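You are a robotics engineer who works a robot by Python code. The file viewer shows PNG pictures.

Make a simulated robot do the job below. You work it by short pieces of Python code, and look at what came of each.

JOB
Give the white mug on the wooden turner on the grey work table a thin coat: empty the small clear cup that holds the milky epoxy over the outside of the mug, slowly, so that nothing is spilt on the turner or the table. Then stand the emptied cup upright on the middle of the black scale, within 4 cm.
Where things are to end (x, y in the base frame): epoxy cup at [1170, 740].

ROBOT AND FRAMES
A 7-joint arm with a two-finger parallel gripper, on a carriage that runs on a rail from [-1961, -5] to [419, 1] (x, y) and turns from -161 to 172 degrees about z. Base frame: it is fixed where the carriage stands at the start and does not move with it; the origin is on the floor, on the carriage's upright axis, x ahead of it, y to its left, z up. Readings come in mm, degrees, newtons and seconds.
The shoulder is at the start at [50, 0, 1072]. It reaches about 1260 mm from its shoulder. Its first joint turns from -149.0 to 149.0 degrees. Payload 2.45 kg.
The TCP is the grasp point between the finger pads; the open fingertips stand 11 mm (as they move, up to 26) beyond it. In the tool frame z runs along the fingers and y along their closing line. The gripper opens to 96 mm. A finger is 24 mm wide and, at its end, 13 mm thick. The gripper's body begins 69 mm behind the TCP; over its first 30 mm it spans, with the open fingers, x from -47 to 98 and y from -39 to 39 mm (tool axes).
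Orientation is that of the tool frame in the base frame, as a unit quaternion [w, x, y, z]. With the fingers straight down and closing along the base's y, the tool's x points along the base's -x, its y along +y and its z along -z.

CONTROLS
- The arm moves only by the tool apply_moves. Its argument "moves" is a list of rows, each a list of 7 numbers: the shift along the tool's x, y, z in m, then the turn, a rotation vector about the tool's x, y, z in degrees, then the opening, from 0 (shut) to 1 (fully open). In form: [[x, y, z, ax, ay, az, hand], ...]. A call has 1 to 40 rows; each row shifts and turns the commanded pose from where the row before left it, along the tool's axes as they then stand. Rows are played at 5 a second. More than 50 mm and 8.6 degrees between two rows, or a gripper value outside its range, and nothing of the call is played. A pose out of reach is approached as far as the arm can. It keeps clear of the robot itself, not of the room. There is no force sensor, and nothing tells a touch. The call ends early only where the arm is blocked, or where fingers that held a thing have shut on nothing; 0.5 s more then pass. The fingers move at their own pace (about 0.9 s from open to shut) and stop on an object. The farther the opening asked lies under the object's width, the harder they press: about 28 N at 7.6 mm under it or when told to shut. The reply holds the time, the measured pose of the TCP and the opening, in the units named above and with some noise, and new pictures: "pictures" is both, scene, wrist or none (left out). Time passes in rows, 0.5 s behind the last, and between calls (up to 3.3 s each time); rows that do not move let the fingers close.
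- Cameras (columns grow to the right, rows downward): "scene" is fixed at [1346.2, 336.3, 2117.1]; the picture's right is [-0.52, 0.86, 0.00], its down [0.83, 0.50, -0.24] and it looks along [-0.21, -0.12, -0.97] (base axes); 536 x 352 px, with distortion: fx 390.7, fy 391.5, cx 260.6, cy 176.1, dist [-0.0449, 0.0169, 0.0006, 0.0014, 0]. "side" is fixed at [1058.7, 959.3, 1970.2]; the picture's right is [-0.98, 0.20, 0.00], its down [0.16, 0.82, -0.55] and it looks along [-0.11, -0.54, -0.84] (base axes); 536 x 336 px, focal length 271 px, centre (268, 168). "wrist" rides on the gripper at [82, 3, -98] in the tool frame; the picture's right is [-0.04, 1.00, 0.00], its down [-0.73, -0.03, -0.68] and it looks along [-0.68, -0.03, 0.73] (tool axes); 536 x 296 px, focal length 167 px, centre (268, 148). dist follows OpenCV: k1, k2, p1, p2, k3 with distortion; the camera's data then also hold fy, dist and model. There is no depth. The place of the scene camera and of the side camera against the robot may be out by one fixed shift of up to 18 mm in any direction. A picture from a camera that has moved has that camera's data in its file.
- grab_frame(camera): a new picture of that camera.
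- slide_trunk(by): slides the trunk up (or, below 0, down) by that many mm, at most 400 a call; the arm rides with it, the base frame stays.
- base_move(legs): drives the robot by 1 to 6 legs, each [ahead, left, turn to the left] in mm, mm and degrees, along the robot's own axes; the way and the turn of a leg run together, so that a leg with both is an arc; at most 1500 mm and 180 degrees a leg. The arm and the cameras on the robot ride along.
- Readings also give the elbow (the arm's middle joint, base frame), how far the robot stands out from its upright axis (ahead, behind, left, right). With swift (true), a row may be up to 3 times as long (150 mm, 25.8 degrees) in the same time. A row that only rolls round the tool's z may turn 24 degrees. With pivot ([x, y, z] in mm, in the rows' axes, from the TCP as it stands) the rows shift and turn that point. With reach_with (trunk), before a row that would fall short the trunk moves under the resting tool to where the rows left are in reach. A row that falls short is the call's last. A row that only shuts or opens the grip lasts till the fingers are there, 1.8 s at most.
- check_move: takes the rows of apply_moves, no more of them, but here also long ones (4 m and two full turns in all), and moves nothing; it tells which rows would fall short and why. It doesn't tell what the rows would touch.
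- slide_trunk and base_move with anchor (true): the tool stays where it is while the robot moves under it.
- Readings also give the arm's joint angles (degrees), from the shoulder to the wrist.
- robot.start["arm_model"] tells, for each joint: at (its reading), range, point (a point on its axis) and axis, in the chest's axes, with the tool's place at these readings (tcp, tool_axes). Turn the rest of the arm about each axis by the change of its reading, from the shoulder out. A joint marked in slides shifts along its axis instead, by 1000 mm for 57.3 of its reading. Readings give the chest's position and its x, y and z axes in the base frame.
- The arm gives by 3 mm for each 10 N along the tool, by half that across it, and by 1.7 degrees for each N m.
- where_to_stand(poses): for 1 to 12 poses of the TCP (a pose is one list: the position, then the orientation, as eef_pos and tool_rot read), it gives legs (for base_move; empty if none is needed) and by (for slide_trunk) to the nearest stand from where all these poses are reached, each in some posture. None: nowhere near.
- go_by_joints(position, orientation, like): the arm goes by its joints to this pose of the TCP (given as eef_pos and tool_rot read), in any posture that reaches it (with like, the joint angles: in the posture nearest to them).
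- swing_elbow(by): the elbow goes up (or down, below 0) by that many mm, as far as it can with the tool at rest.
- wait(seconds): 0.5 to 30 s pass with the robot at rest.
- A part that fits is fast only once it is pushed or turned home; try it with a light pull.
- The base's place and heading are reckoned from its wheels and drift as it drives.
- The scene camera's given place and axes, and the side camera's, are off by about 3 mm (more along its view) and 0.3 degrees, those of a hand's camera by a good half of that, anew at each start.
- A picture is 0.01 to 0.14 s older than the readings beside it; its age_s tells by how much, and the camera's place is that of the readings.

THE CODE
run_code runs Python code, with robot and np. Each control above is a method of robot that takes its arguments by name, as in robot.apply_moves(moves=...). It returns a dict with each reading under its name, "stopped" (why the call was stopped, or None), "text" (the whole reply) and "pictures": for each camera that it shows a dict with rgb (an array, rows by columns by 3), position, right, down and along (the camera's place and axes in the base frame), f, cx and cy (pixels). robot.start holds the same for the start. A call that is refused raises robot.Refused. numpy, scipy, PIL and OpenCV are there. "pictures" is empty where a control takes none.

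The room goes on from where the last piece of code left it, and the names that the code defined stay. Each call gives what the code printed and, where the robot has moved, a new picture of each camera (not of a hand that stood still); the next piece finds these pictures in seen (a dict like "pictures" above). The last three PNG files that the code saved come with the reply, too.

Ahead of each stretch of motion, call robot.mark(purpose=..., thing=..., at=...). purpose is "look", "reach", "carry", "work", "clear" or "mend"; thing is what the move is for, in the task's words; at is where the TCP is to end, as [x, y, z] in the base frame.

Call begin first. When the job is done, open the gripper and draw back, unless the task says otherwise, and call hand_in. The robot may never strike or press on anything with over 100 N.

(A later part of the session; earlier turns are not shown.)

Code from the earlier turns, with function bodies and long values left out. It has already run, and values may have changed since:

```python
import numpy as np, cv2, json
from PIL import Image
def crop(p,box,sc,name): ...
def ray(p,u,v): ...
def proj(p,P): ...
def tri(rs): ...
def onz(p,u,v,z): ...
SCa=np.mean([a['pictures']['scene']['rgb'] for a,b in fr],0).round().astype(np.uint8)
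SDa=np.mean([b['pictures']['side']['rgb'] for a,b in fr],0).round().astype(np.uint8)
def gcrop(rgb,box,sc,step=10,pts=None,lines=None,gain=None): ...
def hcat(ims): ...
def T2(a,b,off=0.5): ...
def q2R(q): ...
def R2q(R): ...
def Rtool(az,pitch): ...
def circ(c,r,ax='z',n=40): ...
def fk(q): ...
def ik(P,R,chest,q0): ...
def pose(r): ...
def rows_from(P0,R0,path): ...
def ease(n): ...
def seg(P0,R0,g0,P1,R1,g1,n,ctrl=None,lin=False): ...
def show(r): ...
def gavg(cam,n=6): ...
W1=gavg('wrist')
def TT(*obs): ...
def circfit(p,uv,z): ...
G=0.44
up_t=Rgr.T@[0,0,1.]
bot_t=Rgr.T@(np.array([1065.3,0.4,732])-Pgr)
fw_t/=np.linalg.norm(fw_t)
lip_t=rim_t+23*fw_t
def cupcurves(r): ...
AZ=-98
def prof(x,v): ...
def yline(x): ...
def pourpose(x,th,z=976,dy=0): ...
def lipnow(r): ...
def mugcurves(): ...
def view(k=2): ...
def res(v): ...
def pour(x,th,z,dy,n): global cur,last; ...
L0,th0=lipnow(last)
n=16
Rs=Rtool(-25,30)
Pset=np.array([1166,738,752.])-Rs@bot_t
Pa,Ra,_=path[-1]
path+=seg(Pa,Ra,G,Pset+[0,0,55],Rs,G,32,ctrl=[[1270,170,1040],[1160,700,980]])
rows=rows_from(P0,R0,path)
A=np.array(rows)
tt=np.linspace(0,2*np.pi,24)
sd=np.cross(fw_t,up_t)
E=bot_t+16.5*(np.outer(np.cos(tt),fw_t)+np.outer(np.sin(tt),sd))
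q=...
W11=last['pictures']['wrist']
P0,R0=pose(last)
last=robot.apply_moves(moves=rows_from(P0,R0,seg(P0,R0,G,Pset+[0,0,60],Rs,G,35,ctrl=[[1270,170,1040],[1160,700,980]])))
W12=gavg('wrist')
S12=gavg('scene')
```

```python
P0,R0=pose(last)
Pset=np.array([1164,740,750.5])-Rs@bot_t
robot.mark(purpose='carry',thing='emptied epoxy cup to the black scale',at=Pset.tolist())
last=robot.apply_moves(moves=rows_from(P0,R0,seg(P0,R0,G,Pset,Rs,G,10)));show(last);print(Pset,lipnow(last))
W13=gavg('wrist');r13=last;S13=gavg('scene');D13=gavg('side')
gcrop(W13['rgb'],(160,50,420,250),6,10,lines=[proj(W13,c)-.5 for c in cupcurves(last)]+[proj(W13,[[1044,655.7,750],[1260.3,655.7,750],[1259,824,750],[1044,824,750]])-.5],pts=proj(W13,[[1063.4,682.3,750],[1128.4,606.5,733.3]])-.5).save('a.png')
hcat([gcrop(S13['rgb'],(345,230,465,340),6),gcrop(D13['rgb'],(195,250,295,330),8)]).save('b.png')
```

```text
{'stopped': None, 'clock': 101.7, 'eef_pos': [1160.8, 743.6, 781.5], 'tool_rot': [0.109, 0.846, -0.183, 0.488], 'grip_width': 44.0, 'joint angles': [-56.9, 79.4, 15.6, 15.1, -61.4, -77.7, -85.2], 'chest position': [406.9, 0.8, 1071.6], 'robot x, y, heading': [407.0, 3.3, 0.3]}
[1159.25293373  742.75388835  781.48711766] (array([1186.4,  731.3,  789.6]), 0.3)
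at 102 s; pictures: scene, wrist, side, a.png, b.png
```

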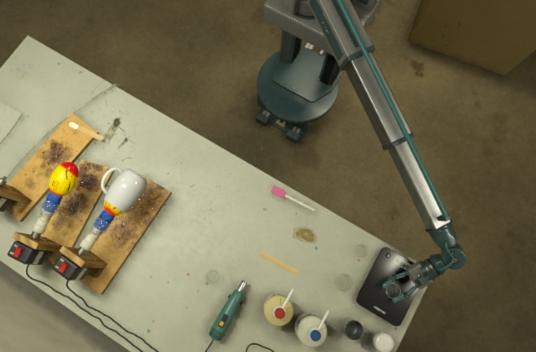

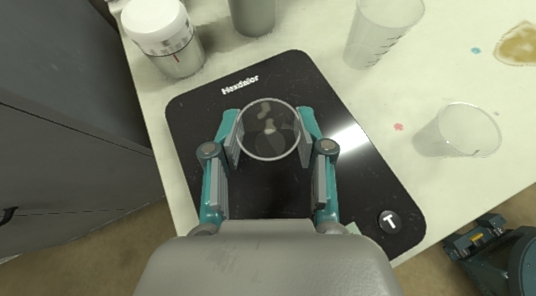

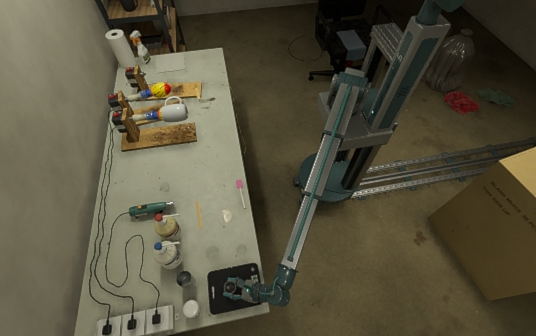

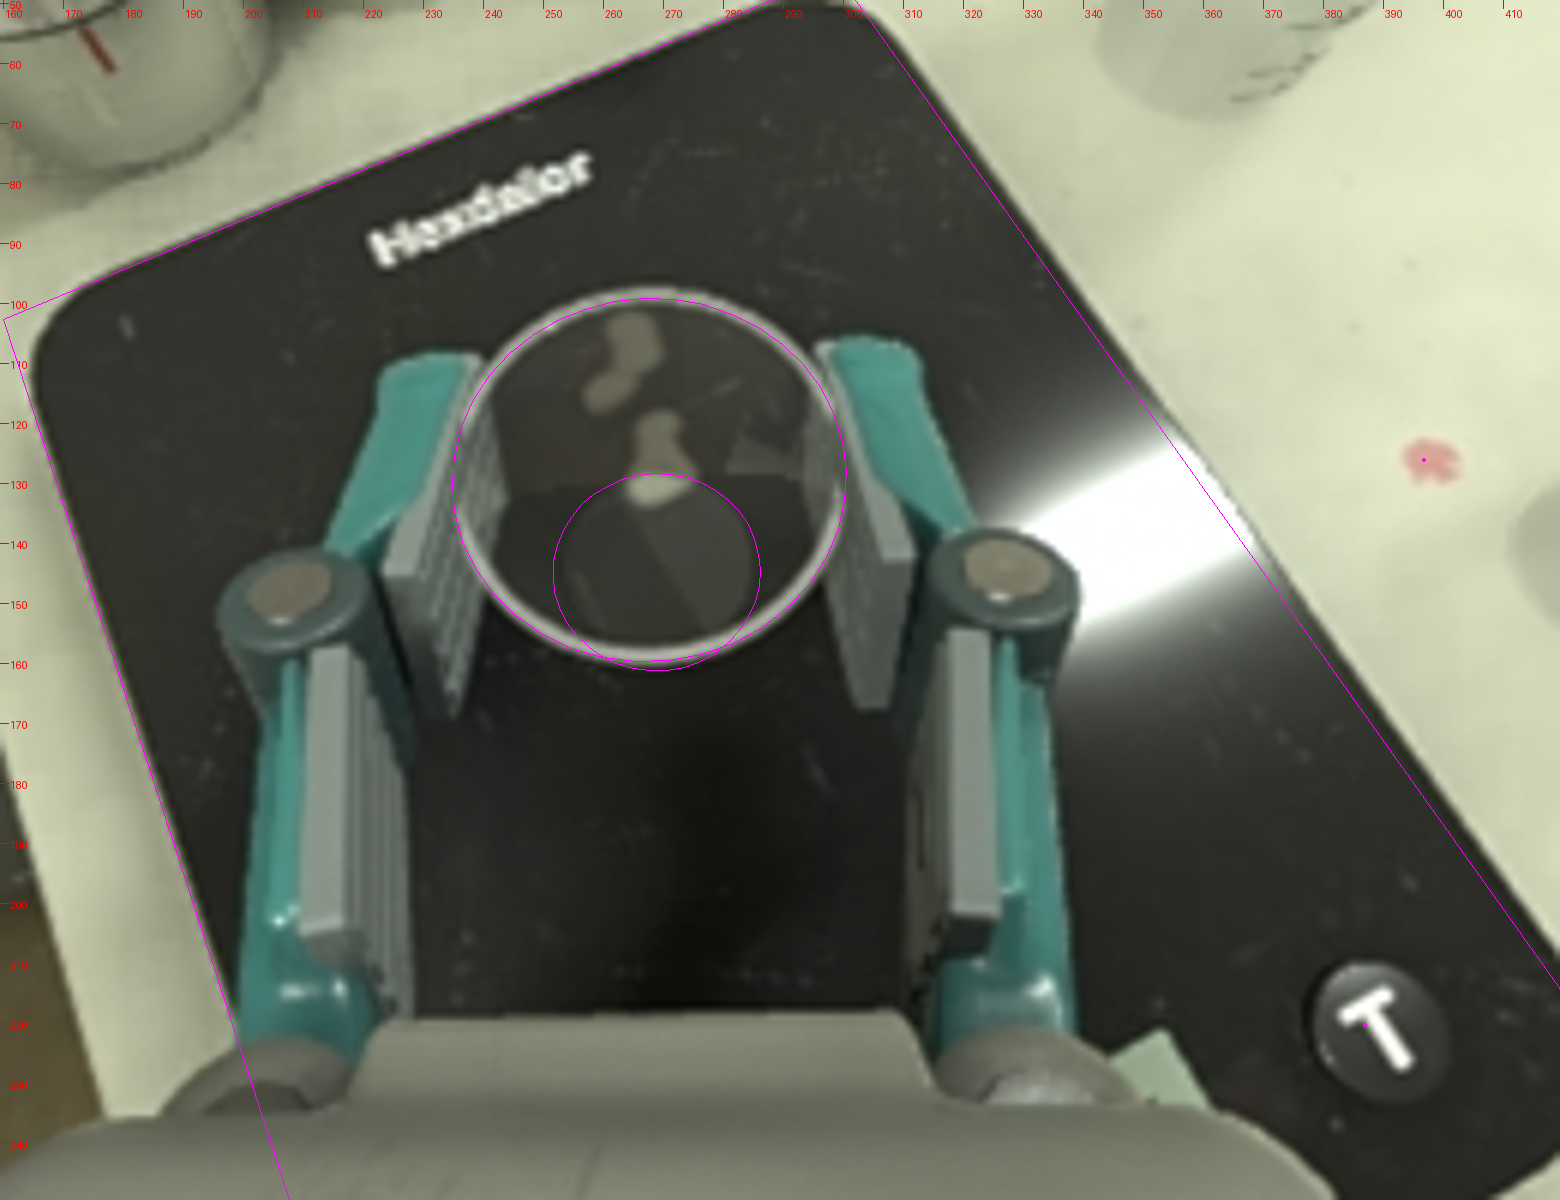

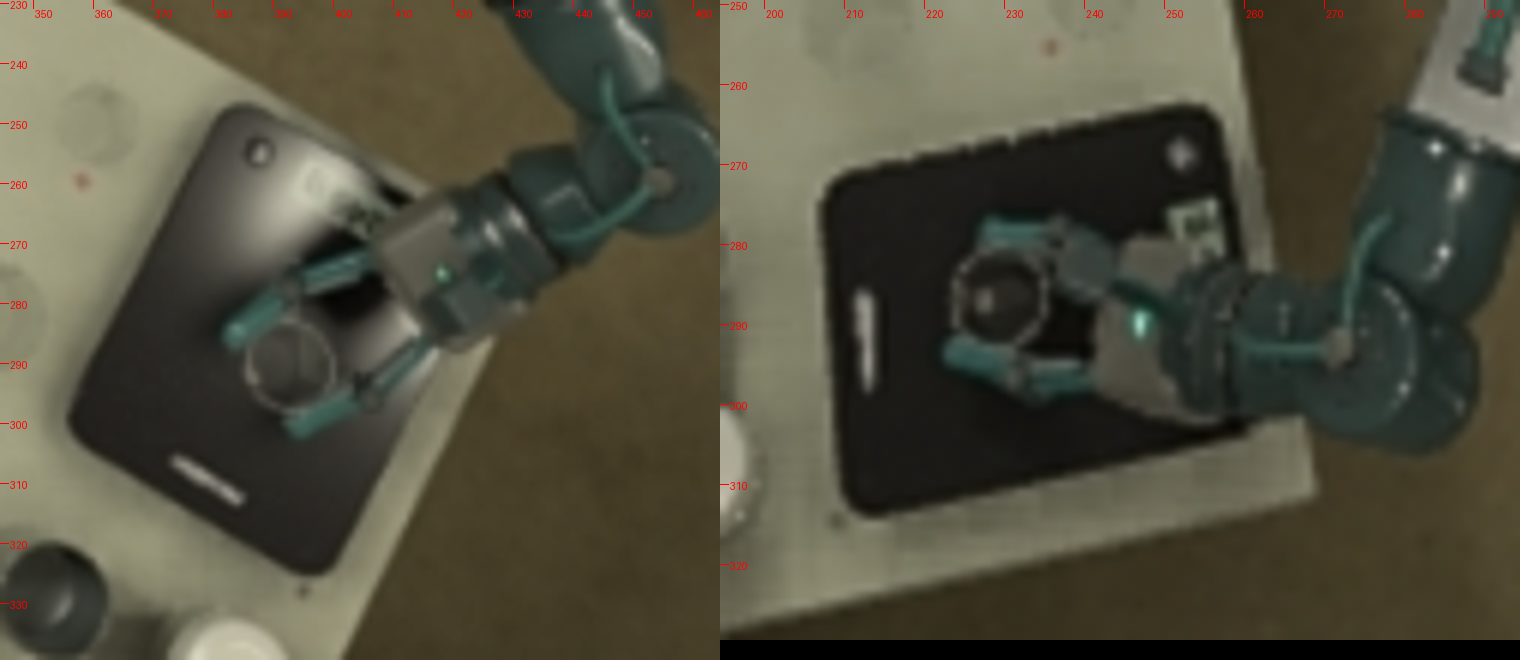

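```python
P0,R0=pose(last)
P1=P0-R0[:,2]*110+[0,0,70]
robot.mark(purpose='clear',thing='emptied epoxy cup on the black scale',at=P1.tolist())
rows=[[0,0,0,0,0,0,0.72]]+rows_from(P0,R0,seg(P0,R0,0.72,P1,R0,1.0,10,ctrl=[P0-R0[:,2]*50+[0,0,15]]))
last=robot.apply_moves(moves=rows);show(last)
W14=gavg('wrist');S14=gavg('scene');D14=gavg('side')
cs=[circ([1165.5,740.8,751],16),circ([1165.5,740.8,790],24)]
gcrop(W14['rgb'],(180,20,360,200),6,10,lines=[proj(W14,c)-.5 for c in cs]).save('a.png')
hcat([gcrop(S14['rgb'],(335,230,455,340),6),gcrop(D14['rgb'],(195,250,295,330),8)]).save('b.png')
A=hcat([gcrop(SDa,(100,80,220,160),6),gcrop(D14['rgb'],(100,80,220,160),6)])
df=lambda a,b:Image.fromarray(np.clip(np.abs(a.astype(int)-b)*4,0,255).astype(np.uint8)).resize((720,470))
B=hcat([df(SCa,S14['rgb']),df(SDa,D14['rgb'])]);o=Image.new('RGB',(1440,950));o.paste(A,(0,0));o.paste(B,(0,480));o.save('c.png')
```

```text
{'stopped': None, 'clock': 105.0, 'eef_pos': [1074.8, 781.6, 905.1], 'tool_rot': [0.108, 0.846, -0.183, 0.488], 'grip_width': 95.2, 'joint angles': [-62.5, 86.5, 14.9, 14.4, -60.2, -85.8, -88.7], 'chest position': [407.0, 0.9, 1071.6], 'robot x, y, heading': [407.0, 3.3, 0.2]}
at 105 s; pictures: scene, wrist, side, a.png, b.png, c.png
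```

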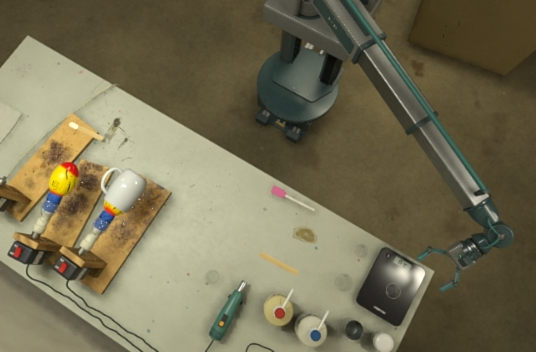

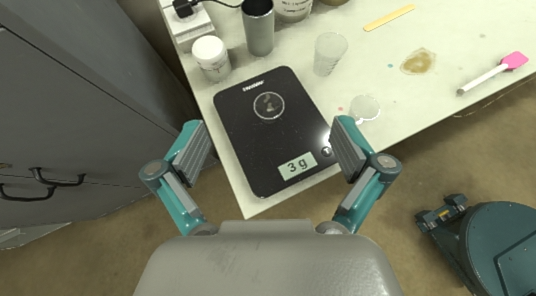

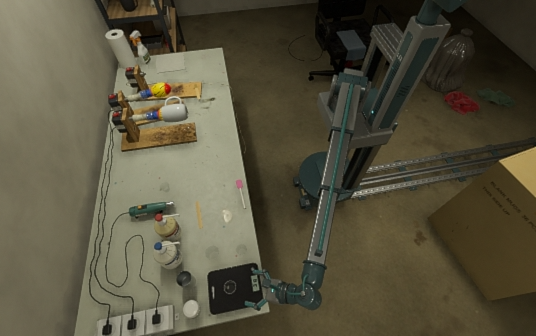

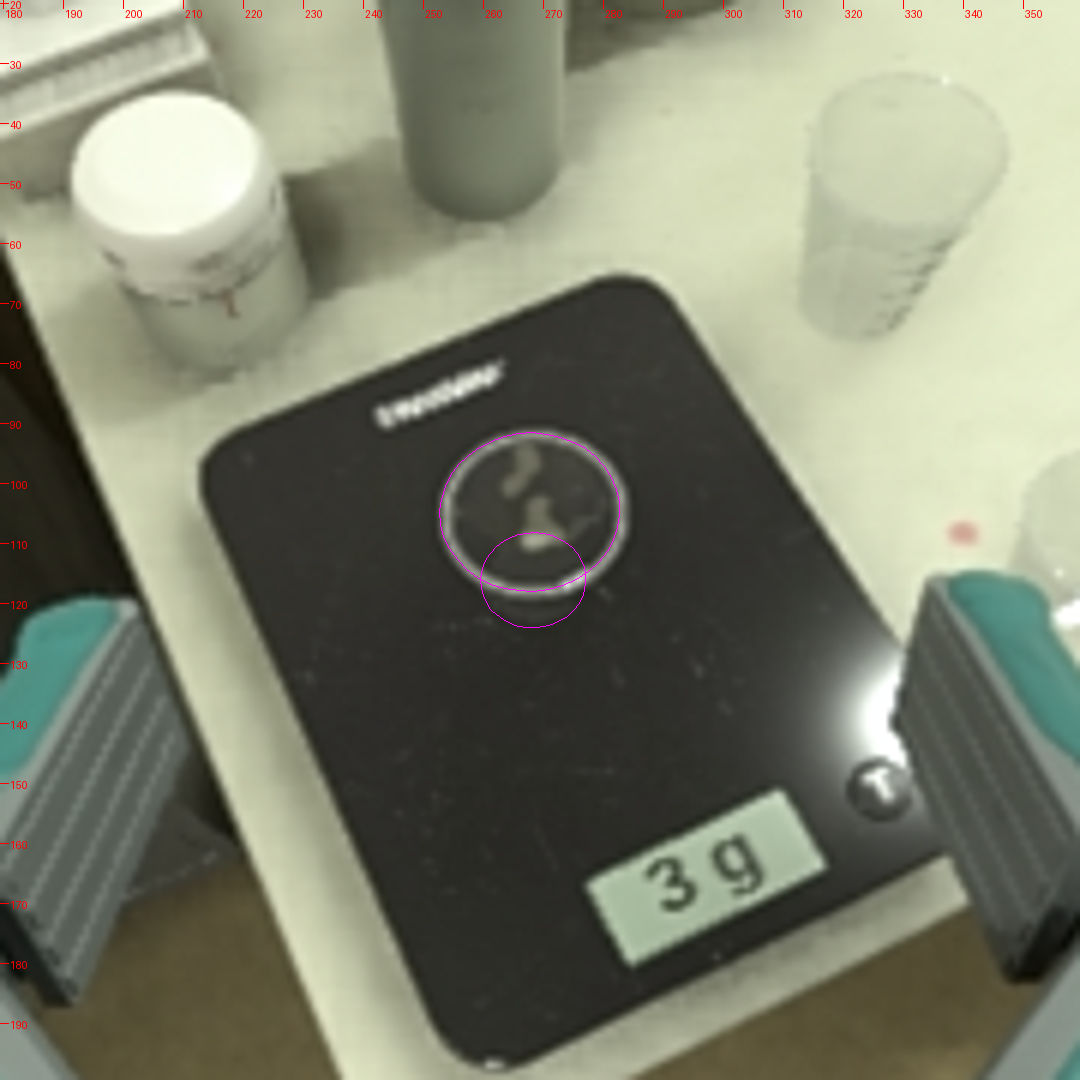

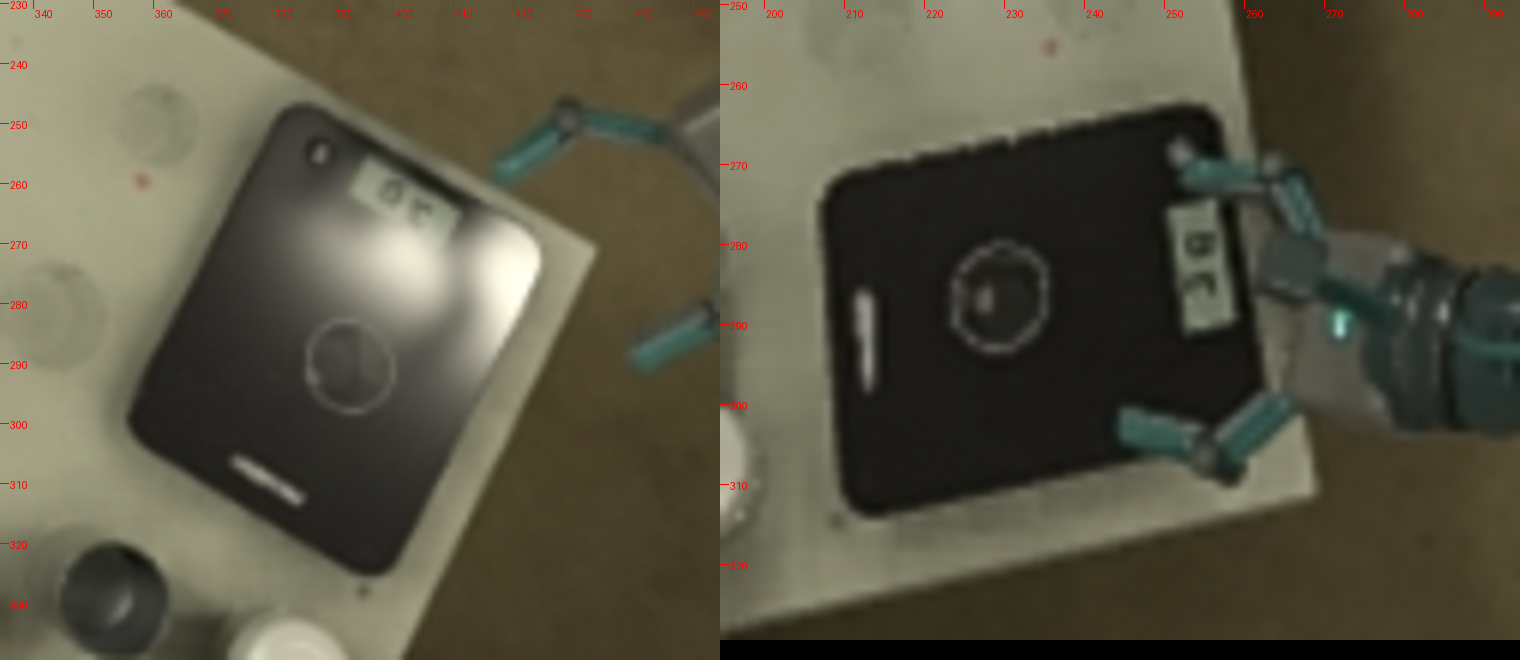

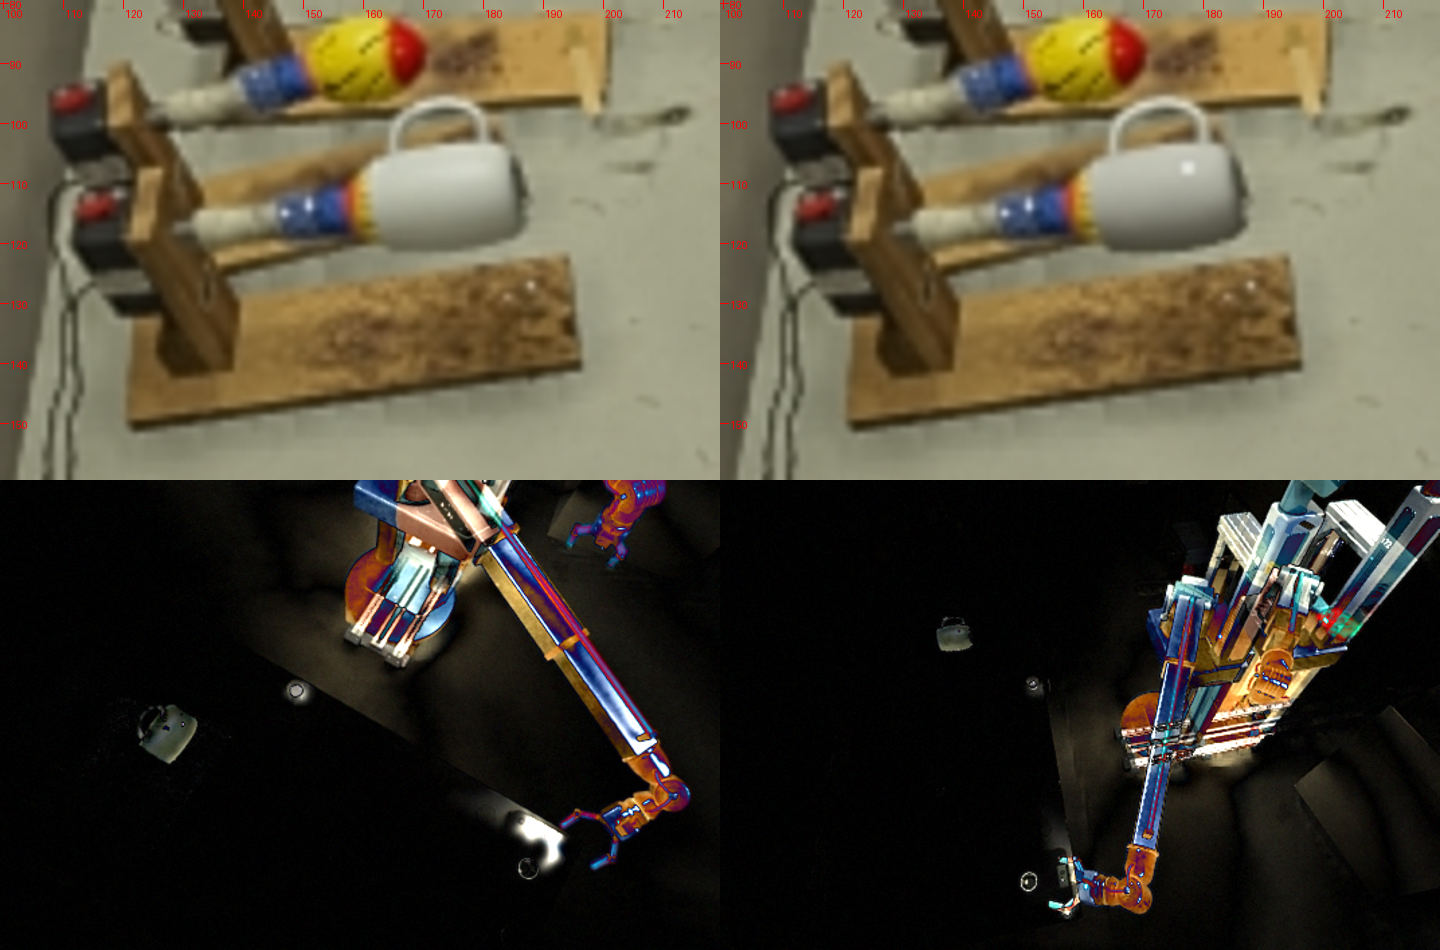

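Request:
hand_in()

```text
Handed in.
```

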